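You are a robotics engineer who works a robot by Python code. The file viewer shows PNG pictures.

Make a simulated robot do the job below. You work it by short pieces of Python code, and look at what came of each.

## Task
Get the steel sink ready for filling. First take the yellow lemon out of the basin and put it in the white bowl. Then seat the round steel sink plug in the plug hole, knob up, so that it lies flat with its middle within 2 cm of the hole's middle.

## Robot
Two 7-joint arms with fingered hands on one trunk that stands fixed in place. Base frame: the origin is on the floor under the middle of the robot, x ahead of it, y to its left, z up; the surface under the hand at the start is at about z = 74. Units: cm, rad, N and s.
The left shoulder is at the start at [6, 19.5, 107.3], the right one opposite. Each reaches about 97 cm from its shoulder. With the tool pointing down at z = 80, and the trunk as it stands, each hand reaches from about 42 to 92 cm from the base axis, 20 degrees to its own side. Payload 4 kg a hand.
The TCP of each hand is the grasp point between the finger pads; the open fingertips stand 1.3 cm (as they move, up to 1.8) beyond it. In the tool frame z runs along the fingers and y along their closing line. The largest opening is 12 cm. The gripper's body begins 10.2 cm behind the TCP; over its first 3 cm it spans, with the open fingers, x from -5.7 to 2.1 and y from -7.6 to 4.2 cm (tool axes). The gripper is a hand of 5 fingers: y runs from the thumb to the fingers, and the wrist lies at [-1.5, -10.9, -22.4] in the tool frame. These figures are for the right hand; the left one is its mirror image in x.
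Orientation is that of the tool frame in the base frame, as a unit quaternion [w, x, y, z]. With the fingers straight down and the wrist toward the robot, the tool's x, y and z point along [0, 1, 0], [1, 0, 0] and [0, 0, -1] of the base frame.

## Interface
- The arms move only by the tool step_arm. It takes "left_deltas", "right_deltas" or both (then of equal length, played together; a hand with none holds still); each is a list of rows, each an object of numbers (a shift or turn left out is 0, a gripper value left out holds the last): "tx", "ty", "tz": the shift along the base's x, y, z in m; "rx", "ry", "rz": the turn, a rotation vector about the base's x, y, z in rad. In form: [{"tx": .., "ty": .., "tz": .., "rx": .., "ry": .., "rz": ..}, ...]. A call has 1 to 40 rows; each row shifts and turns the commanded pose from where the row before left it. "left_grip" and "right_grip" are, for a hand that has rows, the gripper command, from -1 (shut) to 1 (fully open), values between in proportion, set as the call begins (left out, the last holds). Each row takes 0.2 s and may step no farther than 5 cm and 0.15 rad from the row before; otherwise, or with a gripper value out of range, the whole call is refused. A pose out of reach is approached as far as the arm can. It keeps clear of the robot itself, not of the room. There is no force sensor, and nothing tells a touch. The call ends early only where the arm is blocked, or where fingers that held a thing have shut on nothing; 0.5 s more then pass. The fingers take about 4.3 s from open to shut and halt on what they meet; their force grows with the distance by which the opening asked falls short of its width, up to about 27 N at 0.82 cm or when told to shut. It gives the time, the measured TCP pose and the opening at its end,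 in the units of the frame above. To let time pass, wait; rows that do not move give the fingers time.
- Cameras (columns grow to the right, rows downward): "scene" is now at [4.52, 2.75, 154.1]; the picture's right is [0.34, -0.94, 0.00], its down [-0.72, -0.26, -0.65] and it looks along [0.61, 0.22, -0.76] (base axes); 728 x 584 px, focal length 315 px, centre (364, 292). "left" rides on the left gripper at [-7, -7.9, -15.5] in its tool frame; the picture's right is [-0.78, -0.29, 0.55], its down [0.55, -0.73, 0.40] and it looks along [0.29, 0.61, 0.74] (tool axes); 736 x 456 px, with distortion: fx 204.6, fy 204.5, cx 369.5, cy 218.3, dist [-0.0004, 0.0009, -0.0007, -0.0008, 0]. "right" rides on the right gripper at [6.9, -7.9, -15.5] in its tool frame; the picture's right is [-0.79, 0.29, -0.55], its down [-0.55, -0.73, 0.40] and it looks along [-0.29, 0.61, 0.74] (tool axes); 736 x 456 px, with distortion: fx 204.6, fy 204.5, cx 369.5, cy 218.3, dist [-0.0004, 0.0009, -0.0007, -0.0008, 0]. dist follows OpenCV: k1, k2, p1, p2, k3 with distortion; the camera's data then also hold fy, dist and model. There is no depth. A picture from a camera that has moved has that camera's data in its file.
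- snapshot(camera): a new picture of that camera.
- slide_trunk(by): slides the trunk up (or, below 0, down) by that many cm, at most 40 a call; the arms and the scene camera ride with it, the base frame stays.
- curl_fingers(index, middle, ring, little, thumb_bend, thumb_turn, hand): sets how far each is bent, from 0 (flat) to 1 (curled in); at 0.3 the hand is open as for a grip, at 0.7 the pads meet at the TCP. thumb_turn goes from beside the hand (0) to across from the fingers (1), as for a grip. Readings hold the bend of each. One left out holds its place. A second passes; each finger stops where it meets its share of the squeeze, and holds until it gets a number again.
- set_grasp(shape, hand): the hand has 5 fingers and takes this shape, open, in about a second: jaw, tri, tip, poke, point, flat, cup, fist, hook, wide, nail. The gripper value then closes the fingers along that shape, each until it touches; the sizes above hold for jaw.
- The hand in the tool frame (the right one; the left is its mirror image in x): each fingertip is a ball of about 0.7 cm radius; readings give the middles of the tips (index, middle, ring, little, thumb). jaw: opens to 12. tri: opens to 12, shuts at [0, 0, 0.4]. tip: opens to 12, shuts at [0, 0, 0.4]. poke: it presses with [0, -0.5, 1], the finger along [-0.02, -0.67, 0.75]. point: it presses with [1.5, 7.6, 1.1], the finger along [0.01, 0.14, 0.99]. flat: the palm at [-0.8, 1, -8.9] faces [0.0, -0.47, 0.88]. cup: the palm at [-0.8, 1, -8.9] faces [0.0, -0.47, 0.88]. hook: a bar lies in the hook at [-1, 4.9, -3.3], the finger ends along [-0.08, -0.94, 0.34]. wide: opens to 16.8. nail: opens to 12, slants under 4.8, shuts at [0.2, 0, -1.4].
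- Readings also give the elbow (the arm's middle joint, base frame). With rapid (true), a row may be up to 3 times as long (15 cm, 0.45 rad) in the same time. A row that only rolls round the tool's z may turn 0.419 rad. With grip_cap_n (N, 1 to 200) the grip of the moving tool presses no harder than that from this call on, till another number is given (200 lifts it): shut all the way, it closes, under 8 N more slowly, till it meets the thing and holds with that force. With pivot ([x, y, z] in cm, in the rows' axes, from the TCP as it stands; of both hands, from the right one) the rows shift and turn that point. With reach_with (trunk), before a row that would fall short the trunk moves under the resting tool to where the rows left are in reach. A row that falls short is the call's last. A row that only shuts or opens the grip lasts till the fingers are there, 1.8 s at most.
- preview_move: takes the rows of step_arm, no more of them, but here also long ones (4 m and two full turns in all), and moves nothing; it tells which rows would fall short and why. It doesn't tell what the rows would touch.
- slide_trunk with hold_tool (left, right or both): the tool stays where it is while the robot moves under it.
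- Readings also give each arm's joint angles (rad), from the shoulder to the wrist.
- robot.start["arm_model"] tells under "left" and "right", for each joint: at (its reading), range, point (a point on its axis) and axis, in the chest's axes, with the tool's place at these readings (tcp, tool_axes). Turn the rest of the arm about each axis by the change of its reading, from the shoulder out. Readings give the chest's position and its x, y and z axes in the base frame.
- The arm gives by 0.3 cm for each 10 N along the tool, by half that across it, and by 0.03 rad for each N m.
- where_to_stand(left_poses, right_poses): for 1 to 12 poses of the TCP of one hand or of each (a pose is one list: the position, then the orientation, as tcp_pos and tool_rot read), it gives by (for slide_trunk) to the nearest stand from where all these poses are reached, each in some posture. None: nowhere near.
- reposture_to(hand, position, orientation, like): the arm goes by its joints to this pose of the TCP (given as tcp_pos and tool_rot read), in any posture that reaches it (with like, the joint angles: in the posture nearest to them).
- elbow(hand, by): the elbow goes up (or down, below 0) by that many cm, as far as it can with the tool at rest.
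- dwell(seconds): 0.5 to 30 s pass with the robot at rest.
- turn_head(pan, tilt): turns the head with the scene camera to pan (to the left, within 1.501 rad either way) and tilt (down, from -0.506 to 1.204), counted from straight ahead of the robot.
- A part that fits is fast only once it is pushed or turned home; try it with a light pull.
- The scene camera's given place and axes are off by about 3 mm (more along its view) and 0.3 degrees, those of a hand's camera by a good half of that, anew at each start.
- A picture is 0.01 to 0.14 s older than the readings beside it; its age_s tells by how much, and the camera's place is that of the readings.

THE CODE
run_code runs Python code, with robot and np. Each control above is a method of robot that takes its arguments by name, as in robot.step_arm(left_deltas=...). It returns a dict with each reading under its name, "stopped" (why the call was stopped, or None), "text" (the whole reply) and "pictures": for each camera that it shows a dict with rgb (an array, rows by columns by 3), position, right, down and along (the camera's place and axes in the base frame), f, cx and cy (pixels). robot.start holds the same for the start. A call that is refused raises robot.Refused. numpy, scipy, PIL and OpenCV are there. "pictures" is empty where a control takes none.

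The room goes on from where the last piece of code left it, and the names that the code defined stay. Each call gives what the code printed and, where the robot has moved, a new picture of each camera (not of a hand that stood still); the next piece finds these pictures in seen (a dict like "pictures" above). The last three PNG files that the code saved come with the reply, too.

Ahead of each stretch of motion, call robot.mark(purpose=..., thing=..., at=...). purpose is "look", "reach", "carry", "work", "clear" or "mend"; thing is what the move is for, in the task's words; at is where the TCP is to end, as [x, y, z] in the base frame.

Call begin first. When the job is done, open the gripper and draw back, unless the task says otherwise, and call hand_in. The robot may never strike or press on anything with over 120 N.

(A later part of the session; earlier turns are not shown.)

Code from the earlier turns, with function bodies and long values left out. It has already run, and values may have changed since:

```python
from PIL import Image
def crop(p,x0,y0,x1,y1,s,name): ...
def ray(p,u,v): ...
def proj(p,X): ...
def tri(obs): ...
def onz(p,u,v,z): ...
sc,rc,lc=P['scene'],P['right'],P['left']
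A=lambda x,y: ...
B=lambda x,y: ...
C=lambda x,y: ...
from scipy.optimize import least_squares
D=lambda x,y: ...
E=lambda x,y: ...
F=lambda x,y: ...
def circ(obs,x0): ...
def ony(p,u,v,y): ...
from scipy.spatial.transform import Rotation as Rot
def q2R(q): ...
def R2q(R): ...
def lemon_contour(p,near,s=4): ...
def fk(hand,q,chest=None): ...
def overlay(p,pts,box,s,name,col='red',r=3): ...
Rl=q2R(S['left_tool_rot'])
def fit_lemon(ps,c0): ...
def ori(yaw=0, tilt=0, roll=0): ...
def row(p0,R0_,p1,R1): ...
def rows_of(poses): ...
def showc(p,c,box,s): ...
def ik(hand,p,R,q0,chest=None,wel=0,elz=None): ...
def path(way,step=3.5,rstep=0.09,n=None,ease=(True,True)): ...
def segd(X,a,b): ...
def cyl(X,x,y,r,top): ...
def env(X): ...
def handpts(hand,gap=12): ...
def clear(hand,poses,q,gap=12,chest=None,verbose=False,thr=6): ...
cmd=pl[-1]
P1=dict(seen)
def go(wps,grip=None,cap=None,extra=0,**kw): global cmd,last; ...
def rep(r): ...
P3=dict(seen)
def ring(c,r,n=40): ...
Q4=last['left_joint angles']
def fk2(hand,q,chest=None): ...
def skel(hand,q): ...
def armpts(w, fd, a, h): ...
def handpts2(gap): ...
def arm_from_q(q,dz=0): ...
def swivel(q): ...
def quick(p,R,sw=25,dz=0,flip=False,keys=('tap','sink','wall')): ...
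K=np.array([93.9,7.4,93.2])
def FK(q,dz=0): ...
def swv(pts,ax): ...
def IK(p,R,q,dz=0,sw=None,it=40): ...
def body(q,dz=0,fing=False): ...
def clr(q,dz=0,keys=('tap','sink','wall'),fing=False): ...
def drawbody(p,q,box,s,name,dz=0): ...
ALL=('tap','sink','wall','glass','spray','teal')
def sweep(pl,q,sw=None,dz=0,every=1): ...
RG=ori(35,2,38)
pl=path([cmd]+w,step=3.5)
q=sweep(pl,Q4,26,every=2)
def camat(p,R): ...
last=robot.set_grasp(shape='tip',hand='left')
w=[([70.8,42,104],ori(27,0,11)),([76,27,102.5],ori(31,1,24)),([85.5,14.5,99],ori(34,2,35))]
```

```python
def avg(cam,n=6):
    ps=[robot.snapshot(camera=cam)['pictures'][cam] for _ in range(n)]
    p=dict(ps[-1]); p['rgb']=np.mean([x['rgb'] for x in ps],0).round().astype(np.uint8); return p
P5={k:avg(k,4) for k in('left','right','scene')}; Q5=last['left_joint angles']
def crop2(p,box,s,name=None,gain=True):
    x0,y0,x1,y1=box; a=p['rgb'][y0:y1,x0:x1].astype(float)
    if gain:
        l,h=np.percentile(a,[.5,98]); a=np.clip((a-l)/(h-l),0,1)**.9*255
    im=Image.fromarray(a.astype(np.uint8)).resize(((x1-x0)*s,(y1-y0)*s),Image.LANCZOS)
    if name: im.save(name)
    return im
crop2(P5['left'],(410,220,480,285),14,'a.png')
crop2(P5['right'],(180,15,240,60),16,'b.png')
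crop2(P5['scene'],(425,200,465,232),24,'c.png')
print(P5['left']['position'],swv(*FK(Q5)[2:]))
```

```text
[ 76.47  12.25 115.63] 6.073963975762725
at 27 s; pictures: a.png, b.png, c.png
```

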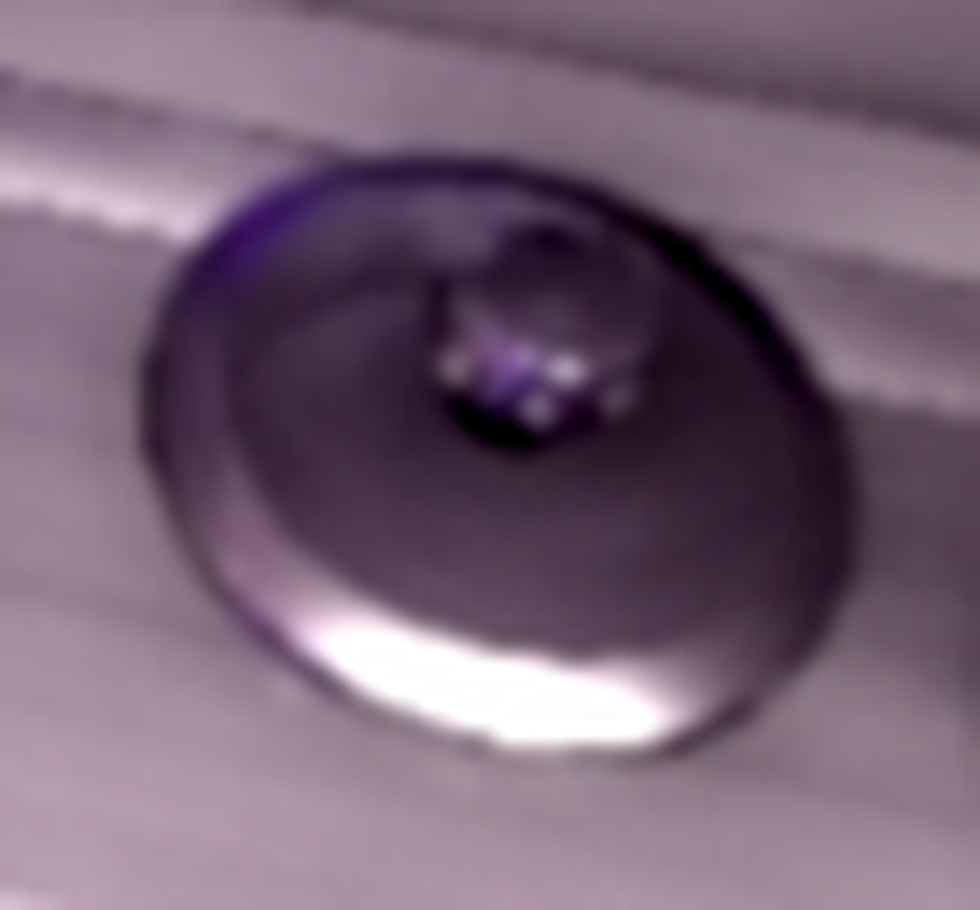

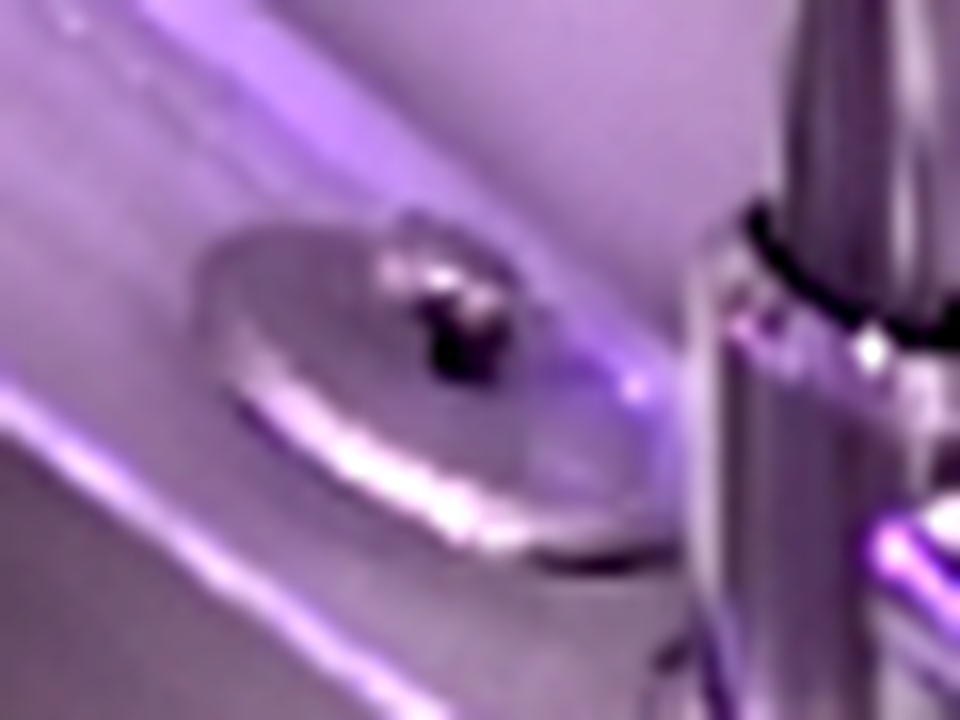

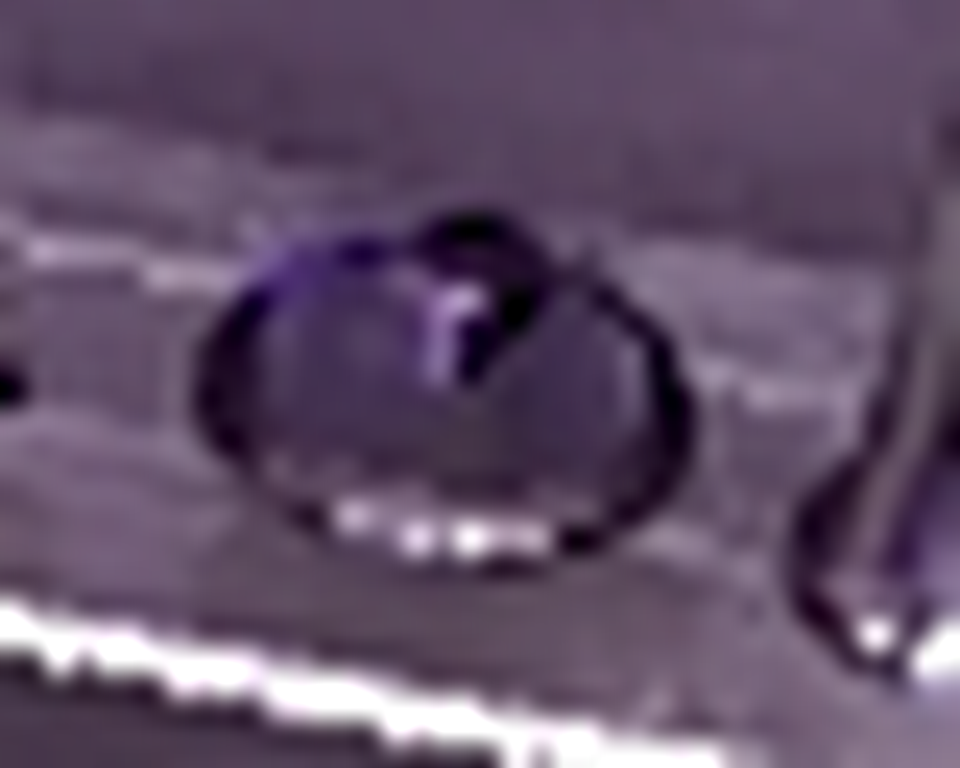

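```python
La=lambda x,y:(P5['left'],410+x/14-.5,220+y/14-.5)
Ra=lambda x,y:(P5['right'],180+x/16-.5,15+y/16-.5)
Sa=lambda x,y:(P5['scene'],425+x/24-.5,200+y/24-.5)
Rb=lambda x,y:(rc,280+x/12-.5,155+y/12-.5)
Lb=lambda x,y:(lc,470+x/10-.5,y/10-.5)
oL=[La(138,400),La(185,255),La(300,170),La(430,152),La(600,183),La(740,280),La(835,420),La(860,520),La(815,660),La(680,755),La(520,750),La(350,700),La(210,590)]
oR=[Ra(190,290),Ra(280,222),Ra(235,400),Ra(350,490),Ra(470,550),Ra(600,577),Ra(690,550)]
oS=[Sa(193,390),Sa(260,275),Sa(360,238),Sa(620,290),Sa(697,420),Sa(620,540),Sa(480,570),Sa(300,520)]
oRb=[Rb(110,255),Rb(150,170),Rb(235,140),Rb(350,190),Rb(417,300),Rb(370,385),Rb(280,408),Rb(160,360)]
oLb=[Lb(110,700),Lb(165,768),Lb(300,735),Lb(398,610),Lb(340,552),Lb(260,552),Lb(140,640)]
for z in (91.0,91.3,91.6,91.9):
    o=[]
    for ob in (oL,oR,oS,oRb,oLb):
        q=np.array([onz(*x,z) for x in ob]); r=least_squares(lambda c:np.hypot(q[:,0]-c[0],q[:,1]-c[1])-c[2],[94,7,3]); o.append(r.x)
    print(z,*o)
print(circ(oL+oR+oS+oRb+oLb,[94,7,92,3]))
def onaxis(ob,c):
    o,d=ray(*ob); s=((np.array(c)-o[:2])@d[:2])/(d[:2]@d[:2]); return o+s*d
for nm,ob,pp in [('L',oL,[La(548,322),La(510,450)]),('R',oR,[Ra(450,272),Ra(465,380)]),('S',oS,[Sa(478,275),Sa(455,385)])]:
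    q=np.array([onz(*x,91.5) for x in ob]); c=least_squares(lambda c:np.hypot(q[:,0]-c[0],q[:,1]-c[1])-c[2],[94,7,3]).x
    print(nm,c,[onaxis(x,c[:2]) for x in pp])
print('head',tri([La(548,322),Ra(450,272),Sa(478,275)]))
plp=path([(np.array([71.8,53.0,102]),ori(25,0,2))]+w,step=3.5)
q=np.array(Q4)
for p,R in plp: q,e=IK(p,R,q)
print(q,Q5)
for RGc in (ori(35,2,38),ori(33,2,42),ori(40,2,42),ori(28,4,42)):
    print('--');sweep(path([cmd,([91.5,9,96.5],RGc),([93.6,7.6,94.8],RGc),(K,RGc)],step=2),Q5,None,every=2)
```

```text
91.0 [94.67  7.13  3.57] [94.52  7.35  3.51] [95.01  7.19  3.64] [94.65  7.67  3.51] [95.29  6.82  3.72]
91.3 [94.45  7.19  3.52] [94.15  7.06  3.49] [94.58  7.17  3.63] [94.42  7.64  3.49] [94.91  7.06  3.7 ]
91.6 [94.23  7.25  3.48] [93.78  6.77  3.47] [94.15  7.14  3.61] [94.18  7.61  3.47] [94.53  7.29  3.67]
91.9 [94.01  7.31  3.44] [93.41  6.47  3.44] [93.72  7.12  3.59] [93.95  7.58  3.44] [94.15  7.53  3.65]
(array([94.47,  7.22, 91.36,  3.6 ]), array([-0.15, -0.2 , -0.14, -0.13, -0.02, -0.12, -0.17, -0.11, -0.06,  0.06, -0.06, -0.  , -0.  , -0.17, -0.29,  0.23,  0.32,  0.39,  0.25, -0.06, -0.2 ,
       -0.07,  0.16,  0.2 , -0.17,  0.06,  0.2 , -0.01,  0.21,  0.13,  0.21, -0.19, -0.49, -0.63, -0.24,  0.25, -0.03, -0.15,  0.05, -0.37,  0.12,  0.96,
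        0.43]))
L [94.31  7.23  3.5 ] [array([94.29,  7.19, 93.39]), array([94.24,  7.01, 91.35])]
R [93.9   6.86  3.47] [array([93.89,  6.88, 93.53]), array([93.98,  6.77, 91.93])]
S [94.29  7.15  3.62] [array([94.29,  7.12, 93.5 ]), array([94.3 ,  7.09, 91.73])]
head (array([94.3 ,  7.15, 93.36]), [0.03, 0.12, 0.12])
[-0.29  0.84 -0.32  1.39 -0.94  0.12  1.71] [-0.3, 0.831, -0.333, 1.408, -0.974, 0.113, 1.737]
--
0 [85.5 14.5 99. ] [-0.29  0.84 -0.31  1.4  -0.97  0.12  1.73] 0.0 7 (8.6, 'tap', 'cam') (11.9, 'sink', 'palm') (11.0, 'wall', 'fing')
2 [86.58 13.36 98.78] [-0.29  0.87 -0.3   1.35 -0.97  0.13  1.75] 0.0 7 (7.9, 'tap', 'cam') (11.8, 'sink', 'palm') (10.0, 'wall', 'fing')
4 [88.89 11.14 97.9 ] [-0.27  0.96 -0.26  1.23 -0.96  0.16  1.76] 0.0 8 (7.0, 'tap', 'cam') (10.8, 'sink', 'palm') (7.8, 'wall', 'fing')
6 [91.38  9.09 96.57] [-0.22  1.06 -0.16  1.06 -0.97  0.23  1.73] 0.0 12 (5.3, 'tap', 'fore') (9.0, 'sink', 'palm') (5.4, 'wall', 'fing')
8 [93.62  7.59 94.74] [-0.16  1.19 -0.03  0.86 -0.98  0.33  1.65] 0.0 18 (3.2, 'tap', 'thumb') (7.1, 'sink', 'palm') (3.1, 'wall', 'fing')
10 [93.9  7.4 93.2] [-0.16  1.23 -0.03  0.83 -0.99  0.32  1.66] 0.01 18 (2.9, 'tap', 'thumb') (5.5, 'sink', 'palm') (2.9, 'wall', 'fing')
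--
0 [85.5 14.5 99. ] [-0.29  0.84 -0.31  1.4  -0.97  0.12  1.73] 0.0 7 (8.6, 'tap', 'cam') (11.9, 'sink', 'palm') (11.0, 'wall', 'fing')
2 [86.58 13.36 98.78] [-0.28  0.87 -0.31  1.36 -0.97  0.09  1.75] 0.0 7 (8.2, 'tap', 'cam') (11.6, 'sink', 'palm') (10.0, 'wall', 'fing')
4 [88.89 11.14 97.9 ] [-0.26  0.95 -0.28  1.26 -0.96  0.07  1.77] 0.0 7 (7.6, 'tap', 'cam') (10.4, 'sink', 'palm') (7.8, 'wall', 'fing')
6 [91.38  9.09 96.57] [-0.2   1.05 -0.18  1.11 -0.98  0.11  1.76] 0.0 11 (5.6, 'tap', 'thumb') (8.4, 'sink', 'palm') (5.4, 'wall', 'fing')
8 [93.62  7.59 94.74] [-0.13  1.17 -0.02  0.92 -1.02  0.21  1.69] 0.0 19 (3.3, 'tap', 'thumb') (6.5, 'sink', 'palm') (3.1, 'wall', 'fing')
10 [93.9  7.4 93.2] [-0.13  1.2  -0.04  0.89 -1.02  0.2   1.7 ] 0.01 18 (3.1, 'tap', 'thumb') (5.0, 'sink', 'palm') (2.8, 'wall', 'fing')
--
0 [85.5 14.5 99. ] [-0.29  0.84 -0.31  1.4  -0.97  0.12  1.73] 0.0 7 (8.6, 'tap', 'cam') (11.9, 'sink', 'palm') (11.0, 'wall', 'fing')
2 [86.58 13.36 98.78] [-0.34  0.89 -0.4   1.37 -0.94  0.08  1.8 ] 0.0 3 (7.8, 'tap', 'cam') (11.6, 'sink', 'palm') (10.2, 'wall', 'fing')
4 [88.89 11.14 97.9 ] [-0.41  1.   -0.5   1.28 -0.87  0.04  1.91] 0.0 -4 (6.8, 'tap', 'cam') (10.6, 'sink', 'palm') (8.3, 'wall', 'fing')
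6 [91.38  9.09 96.57] [-0.38  1.1  -0.47  1.13 -0.86  0.08  1.95] 0.01 -4 (5.3, 'tap', 'thumb') (8.5, 'sink', 'palm') (6.0, 'wall', 'fing')
8 [93.62  7.59 94.74] [-0.3   1.19 -0.34  0.96 -0.91  0.18  1.91] 0.0 2 (3.0, 'tap', 'thumb') (6.5, 'sink', 'palm') (3.7, 'wall', 'fing')
10 [93.9  7.4 93.2] [-0.29  1.23 -0.36  0.93 -0.91  0.16  1.93] 0.01 1 (2.8, 'tap', 'thumb') (5.0, 'sink', 'palm') (3.5, 'wall', 'fing')
--
0 [85.5 14.5 99. ] [-0.29  0.84 -0.31  1.4  -0.97  0.12  1.73] 0.0 7 (8.6, 'tap', 'cam') (11.9, 'sink', 'palm') (11.0, 'wall', 'fing')
2 [86.58 13.36 98.78] [-0.26  0.86 -0.28  1.36 -0.98  0.08  1.72] 0.0 8 (8.3, 'tap', 'cam') (11.6, 'sink', 'palm') (9.9, 'wall', 'fing')
4 [88.89 11.14 97.9 ] [-0.19  0.94 -0.19  1.26 -1.    0.04  1.7 ] 0.0 11 (7.9, 'tap', 'cam') (10.3, 'sink', 'palm') (7.6, 'wall', 'fing')
6 [91.38  9.09 96.57] [-0.11  1.04 -0.05  1.1  -1.06  0.09  1.67] 0.0 18 (5.8, 'tap', 'thumb') (8.4, 'sink', 'palm') (5.0, 'wall', 'fing')
8 [93.62  7.59 94.74] [-0.05  1.17  0.13  0.92 -1.1   0.2   1.57] 0.0 27 (3.5, 'tap', 'thumb') (6.5, 'sink', 'palm') (2.8, 'wall', 'fing')
10 [93.9  7.4 93.2] [-0.05  1.2   0.12  0.89 -1.11  0.19  1.58] 0.01 26 (3.3, 'tap', 'thumb') (5.0, 'sink', 'palm') (2.5, 'wall', 'fing')
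at 27 s; pictures: none, as the robot has not moved
```

```python
RG=ori(34,2.5,40); TIP=np.array([0,-.05,.45])
def at(p,R): return np.array(p)-R@TIP
w=[(at([91.5,9.2,97],RG),RG),(at([94.3,7.2,95.2],RG),RG)]
sweep(path([cmd]+w+[(at([94.3,7.2,92.7],RG),RG)],step=2),Q5,None,every=2)
t=robot.preview_move(left_deltas=rows_of(path([cmd]+w+[(at([94.5,7.2,92.7],RG),RG)],step=2)))['text'];print(t)
if t.startswith('every'):
    go(w,step=2,grip=-0.33)
    P6={k:avg(k,3) for k in('left','right','scene')}; Q6=last['left_joint angles']
    def tips(r): 
        R=q2R(r['left_tool_rot']); return np.array(r['left_tcp_pos'])+np.array(r['left_fingertips'])[[0,4]]@R.T
    print(tips(last))
    pp=ring([94.3,7.2,91.45],3.5,24)+ring([94.3,7.2,93.35],1,12)+list(tips(last))
    overlay(P6['left'],pp,(335,205,455,335),8,'a.png',r=2)
    overlay(P6['right'],pp,(160,0,260,75),10,'b.png',r=2)
    overlay(P6['scene'],pp,(400,150,500,250),10,'c.png',r=2)
```

```text
0 [85.5 14.5 99. ] [-0.29  0.84 -0.31  1.4  -0.97  0.12  1.73] 0.0 7 (8.6, 'tap', 'cam') (11.9, 'sink', 'palm') (11.0, 'wall', 'fing')
2 [86.76 13.33 98.85] [-0.28  0.87 -0.31  1.35 -0.97  0.11  1.75] 0.0 7 (8.0, 'tap', 'cam') (11.7, 'sink', 'palm') (9.9, 'wall', 'fing')
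4 [89.43 11.01 98.11] [-0.26  0.97 -0.27  1.22 -0.96  0.11  1.77] 0.01 8 (7.4, 'tap', 'cam') (10.7, 'sink', 'palm') (7.3, 'wall', 'fing')
6 [92.28  8.78 96.99] [-0.18  1.08 -0.11  1.02 -0.99  0.22  1.71] 0.0 14 (4.9, 'tap', 'thumb') (9.1, 'sink', 'palm') (4.5, 'wall', 'fing')
8 [94.17  7.46 94.77] [-0.14  1.2   0.    0.84 -1.01  0.29  1.65] 0.01 20 (3.0, 'tap', 'thumb') (6.8, 'sink', 'palm') (2.6, 'wall', 'fing')
10 [94.17  7.46 93.05] [-0.15  1.23 -0.04  0.85 -1.01  0.25  1.68] 0.0 18 (3.0, 'tap', 'thumb') (5.1, 'sink', 'palm') (2.6, 'wall', 'fing')
every row is in reach
left fingertips at the last pose, as now bent (base frame): [[96.9, 8.9, 93.0], [91.1, 10.6, 96.9], [89.9, 11.8, 96.6], [89.0, 13.0, 96.4], [91.9, 5.6, 92.8]]
stopped
  None
  |
  time_s=29.6
  left_tcp_pos=[94.11, 7.54, 95.74]
  left_tool_rot=[0.311, 0.448, 0.826, -0.14]
  left_finger_gap=4.07
  left_shape=tip
  left_bend=[0.57, 0.93, 0.95, 0.96, 0.55, 1.0]
  left_fingertips=[[0.01, 2.71, 0.4], [0.96, -0.7, -5.61], [2.41, -1.02, -6.69], [3.69, -1.01, -7.25], [0.04, -2.76, 0.29]]
  left_joint angles=[-0.152, 1.187, -0.012, 0.848, -0.976, 0.298, 1.623]
  left_elbow=[39.97, 18.19, 118.32]
  left joints allow a turn about the tool's z of=[1.047, -0.349]
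  chest position=[0.18, -0.08, 107.31]
[[96.5   8.86 95.56]
 [91.92  5.88 95.36]]
at 30 s; pictures: scene, left, a.png, b.png, c.png
```

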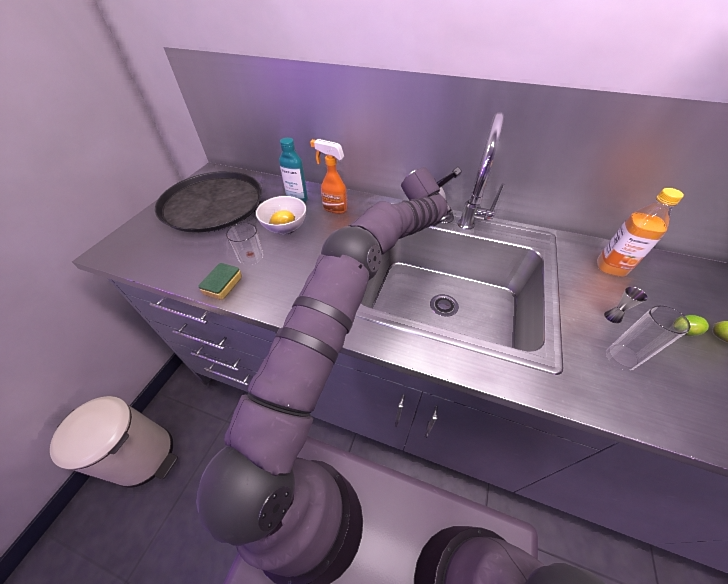

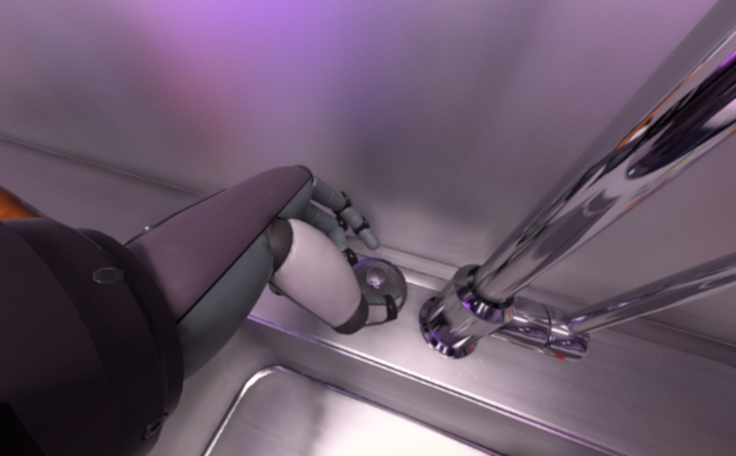

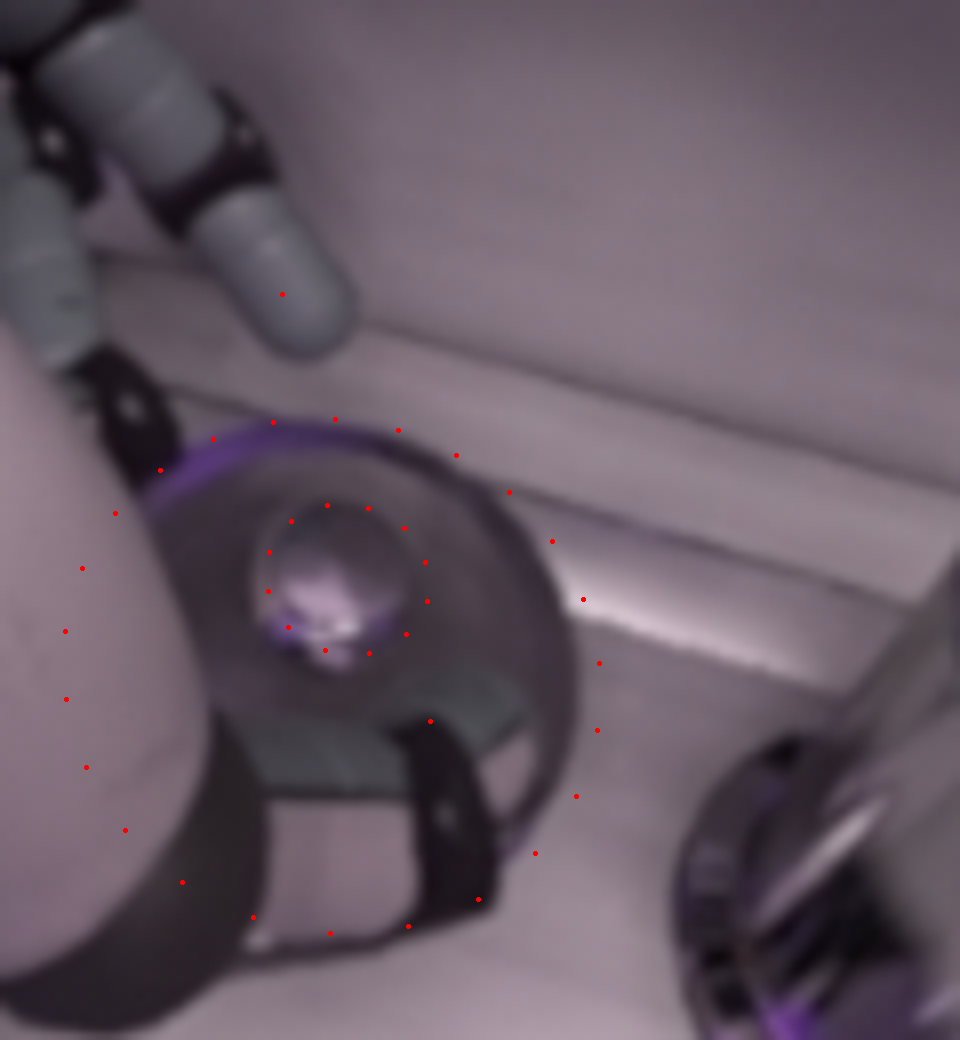

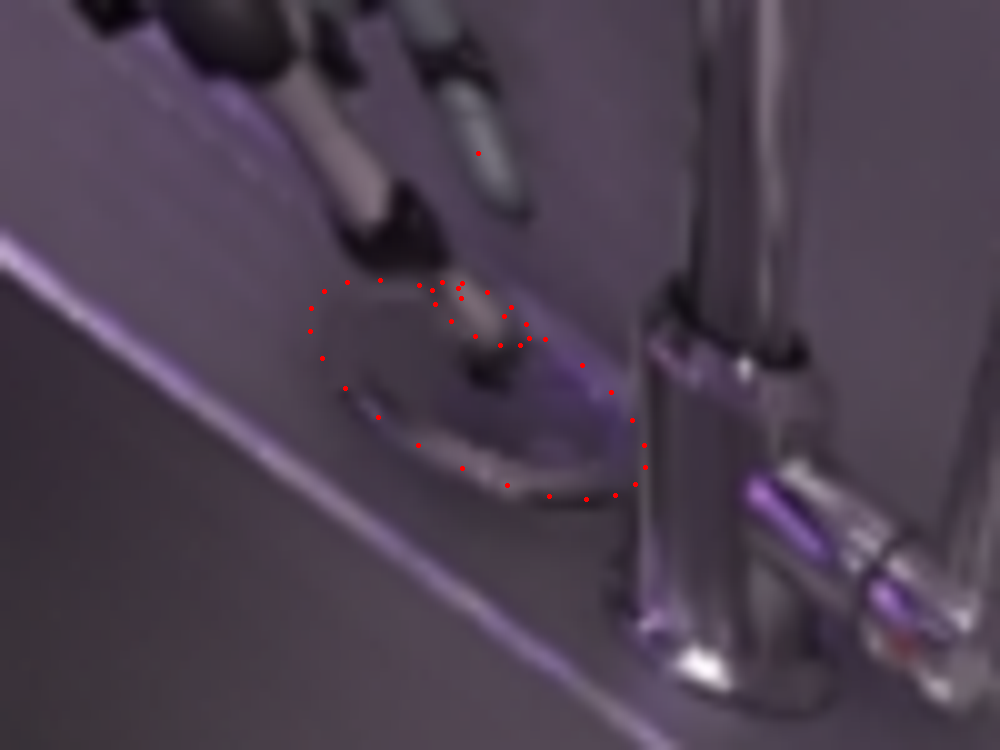

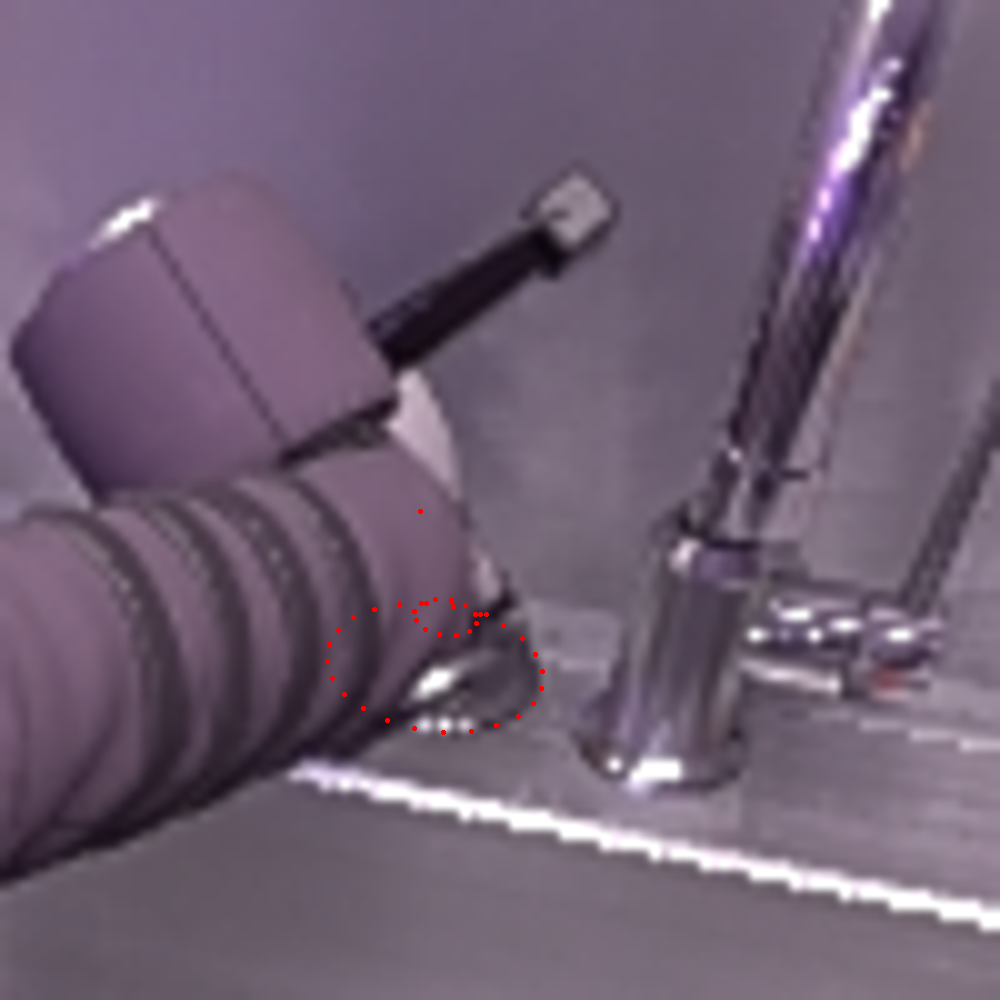

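```python
crop2(P6['left'],(345,215,425,330),10,'a.png')
crop2(P6['right'],(175,0,235,55),18,'b.png')
Lc=lambda x,y:(P6['left'],335+x/8-.5,205+y/8-.5)
Rc=lambda x,y:(P6['right'],160+x/10-.5,y/10-.5)
print('index',tri([Lc(303,305),Rc(503,193)]),'thumb',tri([Lc(475,712),Rc(490,328)]))
print('head',tri([Lc(331,578),Ra(450,272)]),tri([Lc(331,578),La(548,322)]),tri([Lc(331,578),La(548,322),Ra(450,272),Sa(478,275)]))
oc=[Lc(140,495),Lc(210,442),Lc(300,420),Lc(400,440),Lc(490,495),Lc(560,590),Lc(580,690),Lc(560,790),Lc(510,858)]
for z in (91.0,91.3,91.6,91.9):
    q=np.array([onz(*x,z) for x in oc]); print(z,least_squares(lambda c:np.hypot(q[:,0]-c[0],q[:,1]-c[1])-c[2],[94,7,3]).x)
print(onz(*Lc(303,305),95.5),onz(*Lc(475,712),95.3),cmd[0])
for p in (P1,P3): pass
Rt=q2R(last['left_tool_rot']); print(Rt.T@(P6['left']['position']-last['left_tcp_pos']), Rot.from_matrix(Rt@RG.T).as_rotvec()*1000)
overlay(P1['right'],np.array([67.52,-13.86,87.18])+np.array([[-0.67, 5.05, 0.46], [1.09, 5.08, 0.47], [2.78, 5.26, 0.01], [4.12, 5.41, -1.49], [0.02, -5.22, 0.44]])@q2R([0.038, 0.832, 0.55, -0.059]).T,(160,100,260,180),10,'c.png')
```

```text
index (array([97.07,  8.7 , 94.7 ]), [0.01, 0.01]) thumb (array([92.44,  5.46, 94.68]), [0.06, 0.06])
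head (array([94.43,  7.38, 93.05]), [0.06, 0.06]) (array([93.86,  7.34, 93.97]), [0.03, 0.03]) (array([94.28,  7.22, 93.36]), [0.19, 0.04, 0.12, 0.16])
91.0 [94.49  7.35  3.47]
91.3 [94.35  7.33  3.41]
91.6 [94.19  7.32  3.37]
91.9 [94.05  7.31  3.31]
[96.48  8.59 95.5 ] [92.2   5.46 95.3 ] [94.17  7.46 95.55]
[ -6.99  -7.96 -15.39] [ 4.72 -1.39  0.77]
at 30 s; pictures: a.png, b.png, c.png
```

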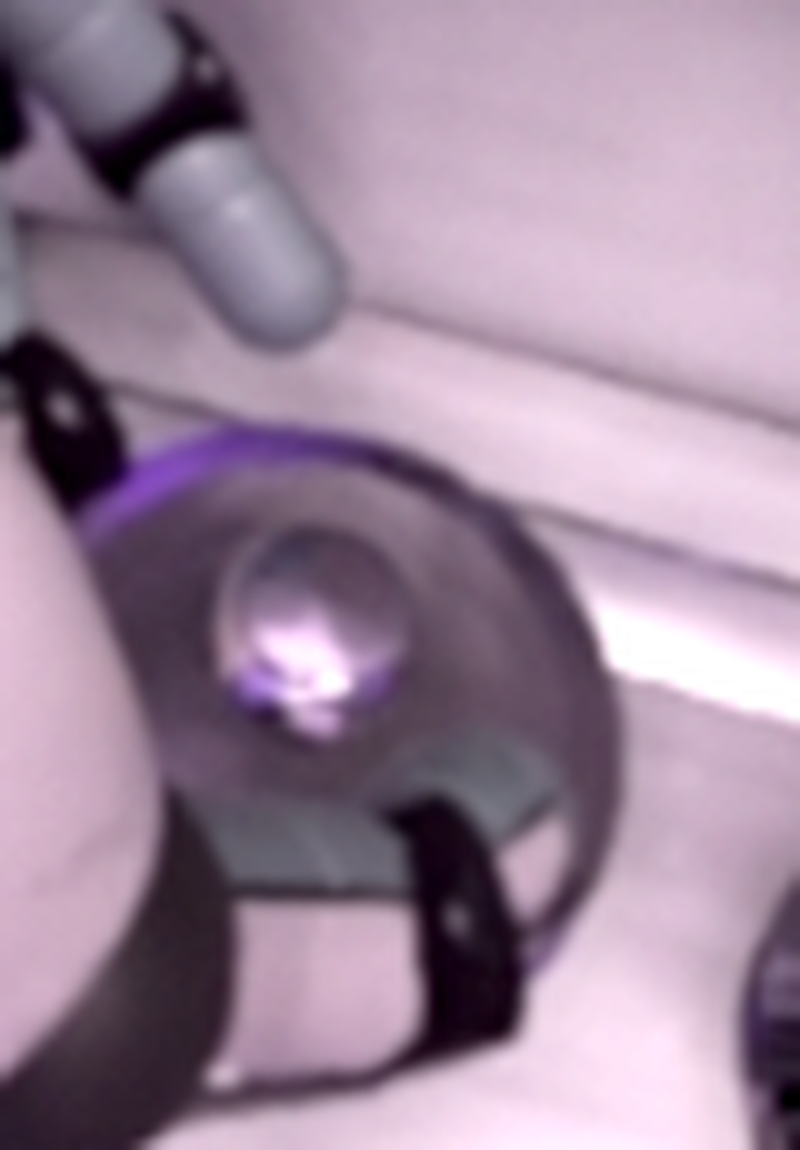

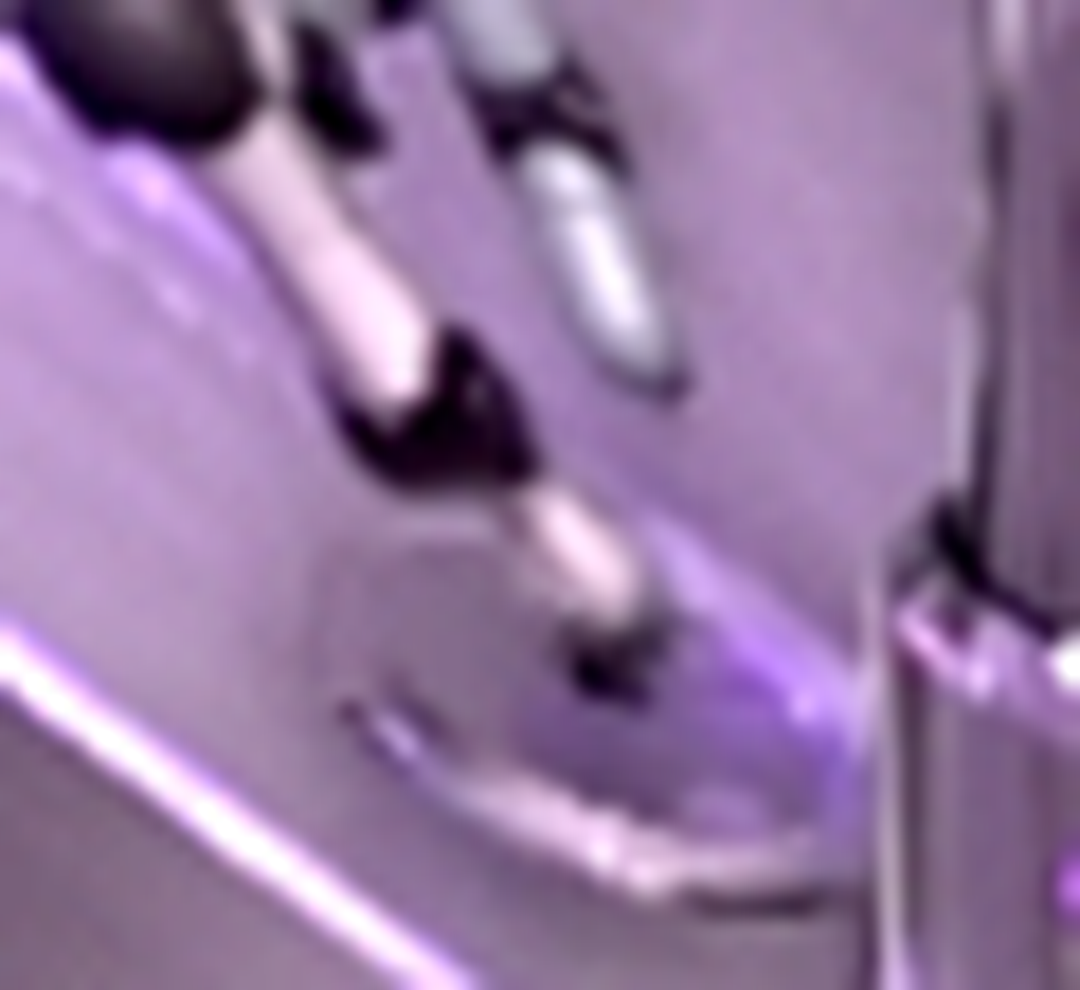

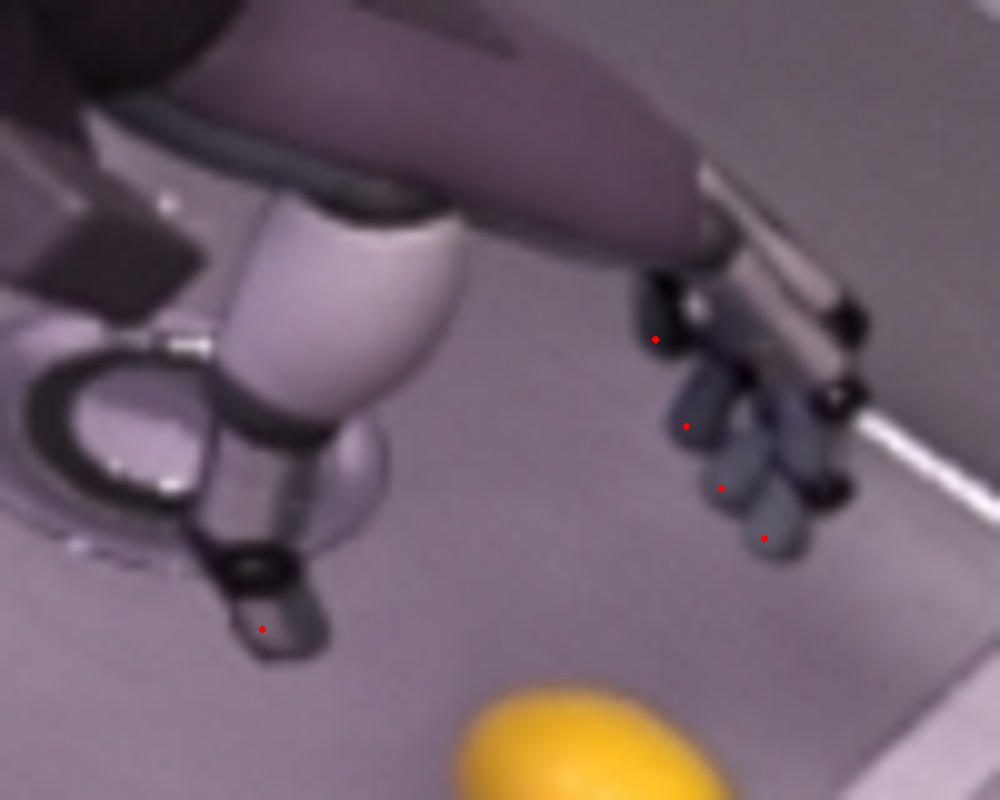

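```python
go([(cmd[0]+[-.08,.12,-2.35],RG)],step=1.0,grip=-0.45)
P7={k:avg(k,3) for k in('left','right')}; print(tips(last),cmd[0])
crop2(P7['left'],(345,215,425,330),10,'a.png')
crop2(P7['right'],(175,0,235,55),18,'b.png')
```

```text
stopped
  None
  |
  time_s=31.1
  left_tcp_pos=[93.99, 7.58, 93.34]
  left_tool_rot=[0.311, 0.448, 0.826, -0.14]
  left_finger_gap=3.27
  left_shape=tip
  left_bend=[0.59, 0.93, 0.95, 0.96, 0.59, 1.0]
  left_fingertips=[[-0.01, 2.27, 0.5], [0.96, -0.7, -5.61], [2.33, -1.03, -6.44], [3.69, -1.01, -7.25], [0.04, -2.39, 0.32]]
  left_joint angles=[-0.166, 1.213, -0.084, 0.867, -0.97, 0.239, 1.676]
  left_elbow=[39.78, 17.5, 117.43]
  left joints allow a turn about the tool's z of=[1.047, -0.349]
  chest position=[0.18, -0.08, 107.31]
[[96.07  8.59 93.07]
 [92.12  6.11 92.96]] [94.09  7.58 93.2 ]
at 31 s; pictures: scene, left, a.png, b.png
```

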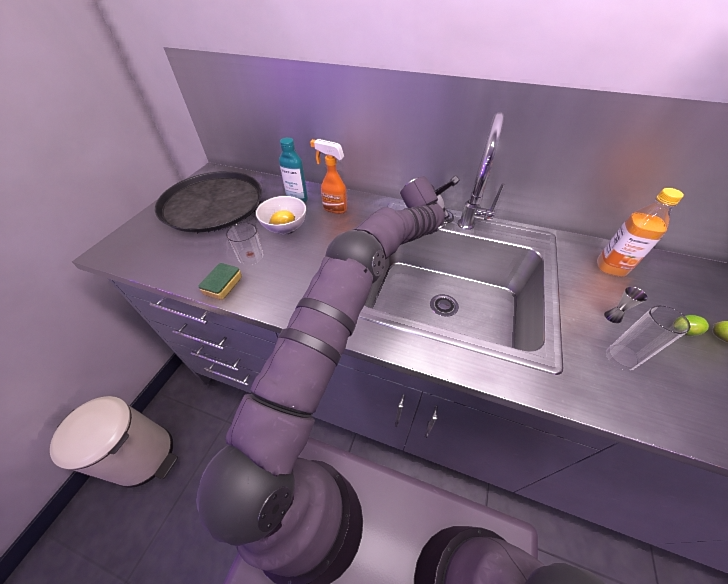

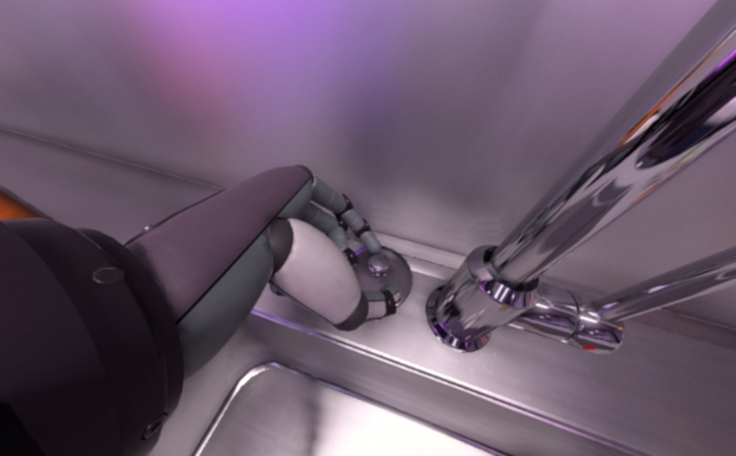

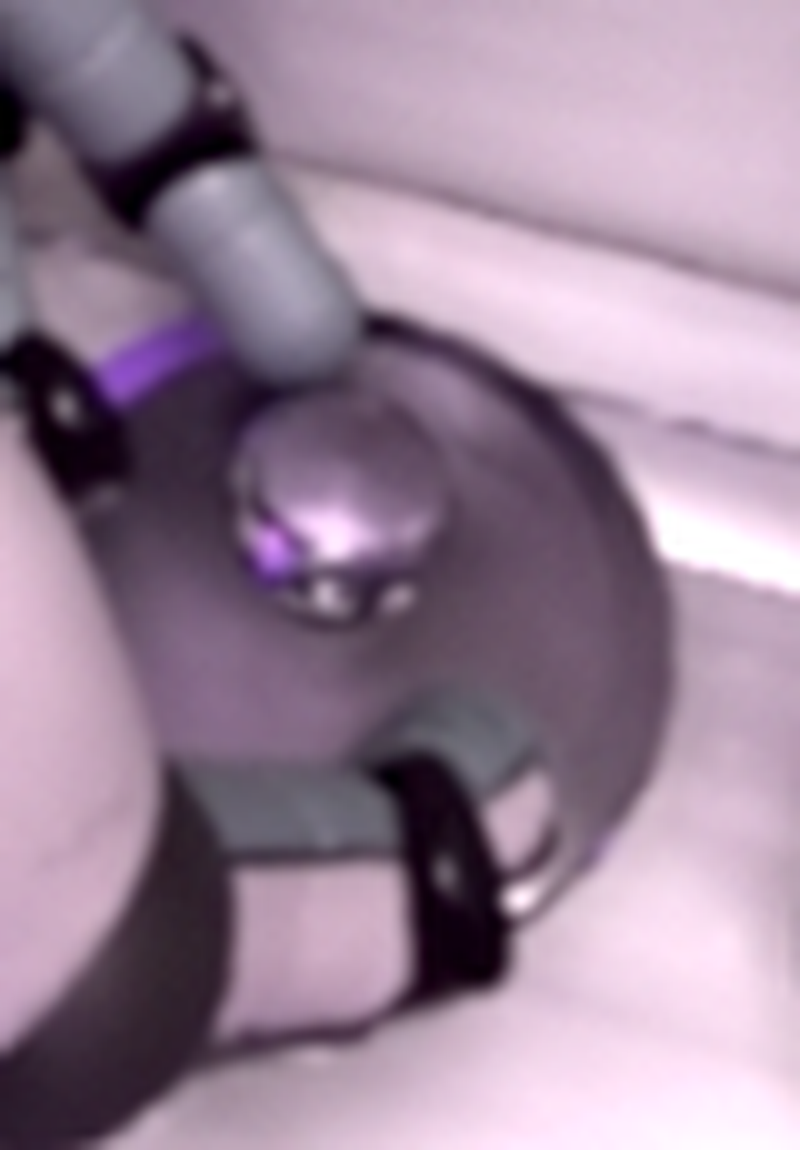

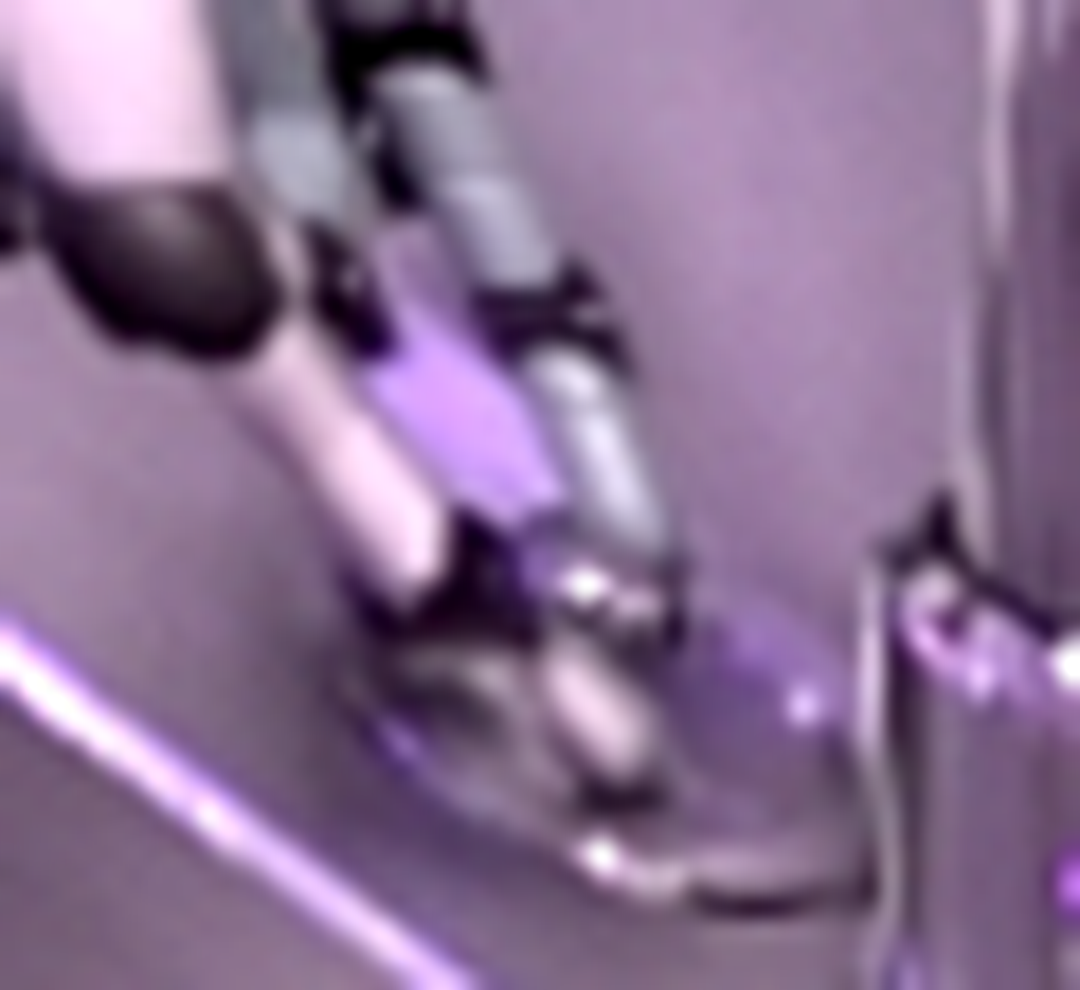

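```python
last=robot.step_arm(left_deltas=[{'tx':0}],left_grip=-1,grip_cap_n=8); rep(last)
P8={k:avg(k,3) for k in('left','right')}; print(tips(last),cmd[0])
crop2(P8['left'],(345,215,425,330),10,'a.png')
crop2(P8['right'],(175,0,235,55),18,'b.png')
```

```text
stopped
  None
  |
  time_s=32.8
  left_tcp_pos=[94.0, 7.58, 93.33]
  left_tool_rot=[0.311, 0.448, 0.826, -0.14]
  left_finger_gap=1.44
  left_shape=tip
  left_bend=[0.65, 0.97, 0.99, 1.0, 0.65, 1.0]
  left_fingertips=[[0.03, 1.38, 0.51], [0.73, -0.71, -6.35], [2.4, -0.85, -7.36], [3.73, -1.0, -7.78], [0.01, -1.59, 0.4]]
  left_joint angles=[-0.166, 1.213, -0.084, 0.866, -0.97, 0.239, 1.674]
  left_elbow=[39.78, 17.5, 117.43]
  left joints allow a turn about the tool's z of=[1.047, -0.349]
  chest position=[0.18, -0.08, 107.31]
[[95.33  8.11 92.98]
 [92.84  6.49 92.94]] [94.09  7.58 93.2 ]
at 33 s; pictures: scene, left, a.png, b.png
```

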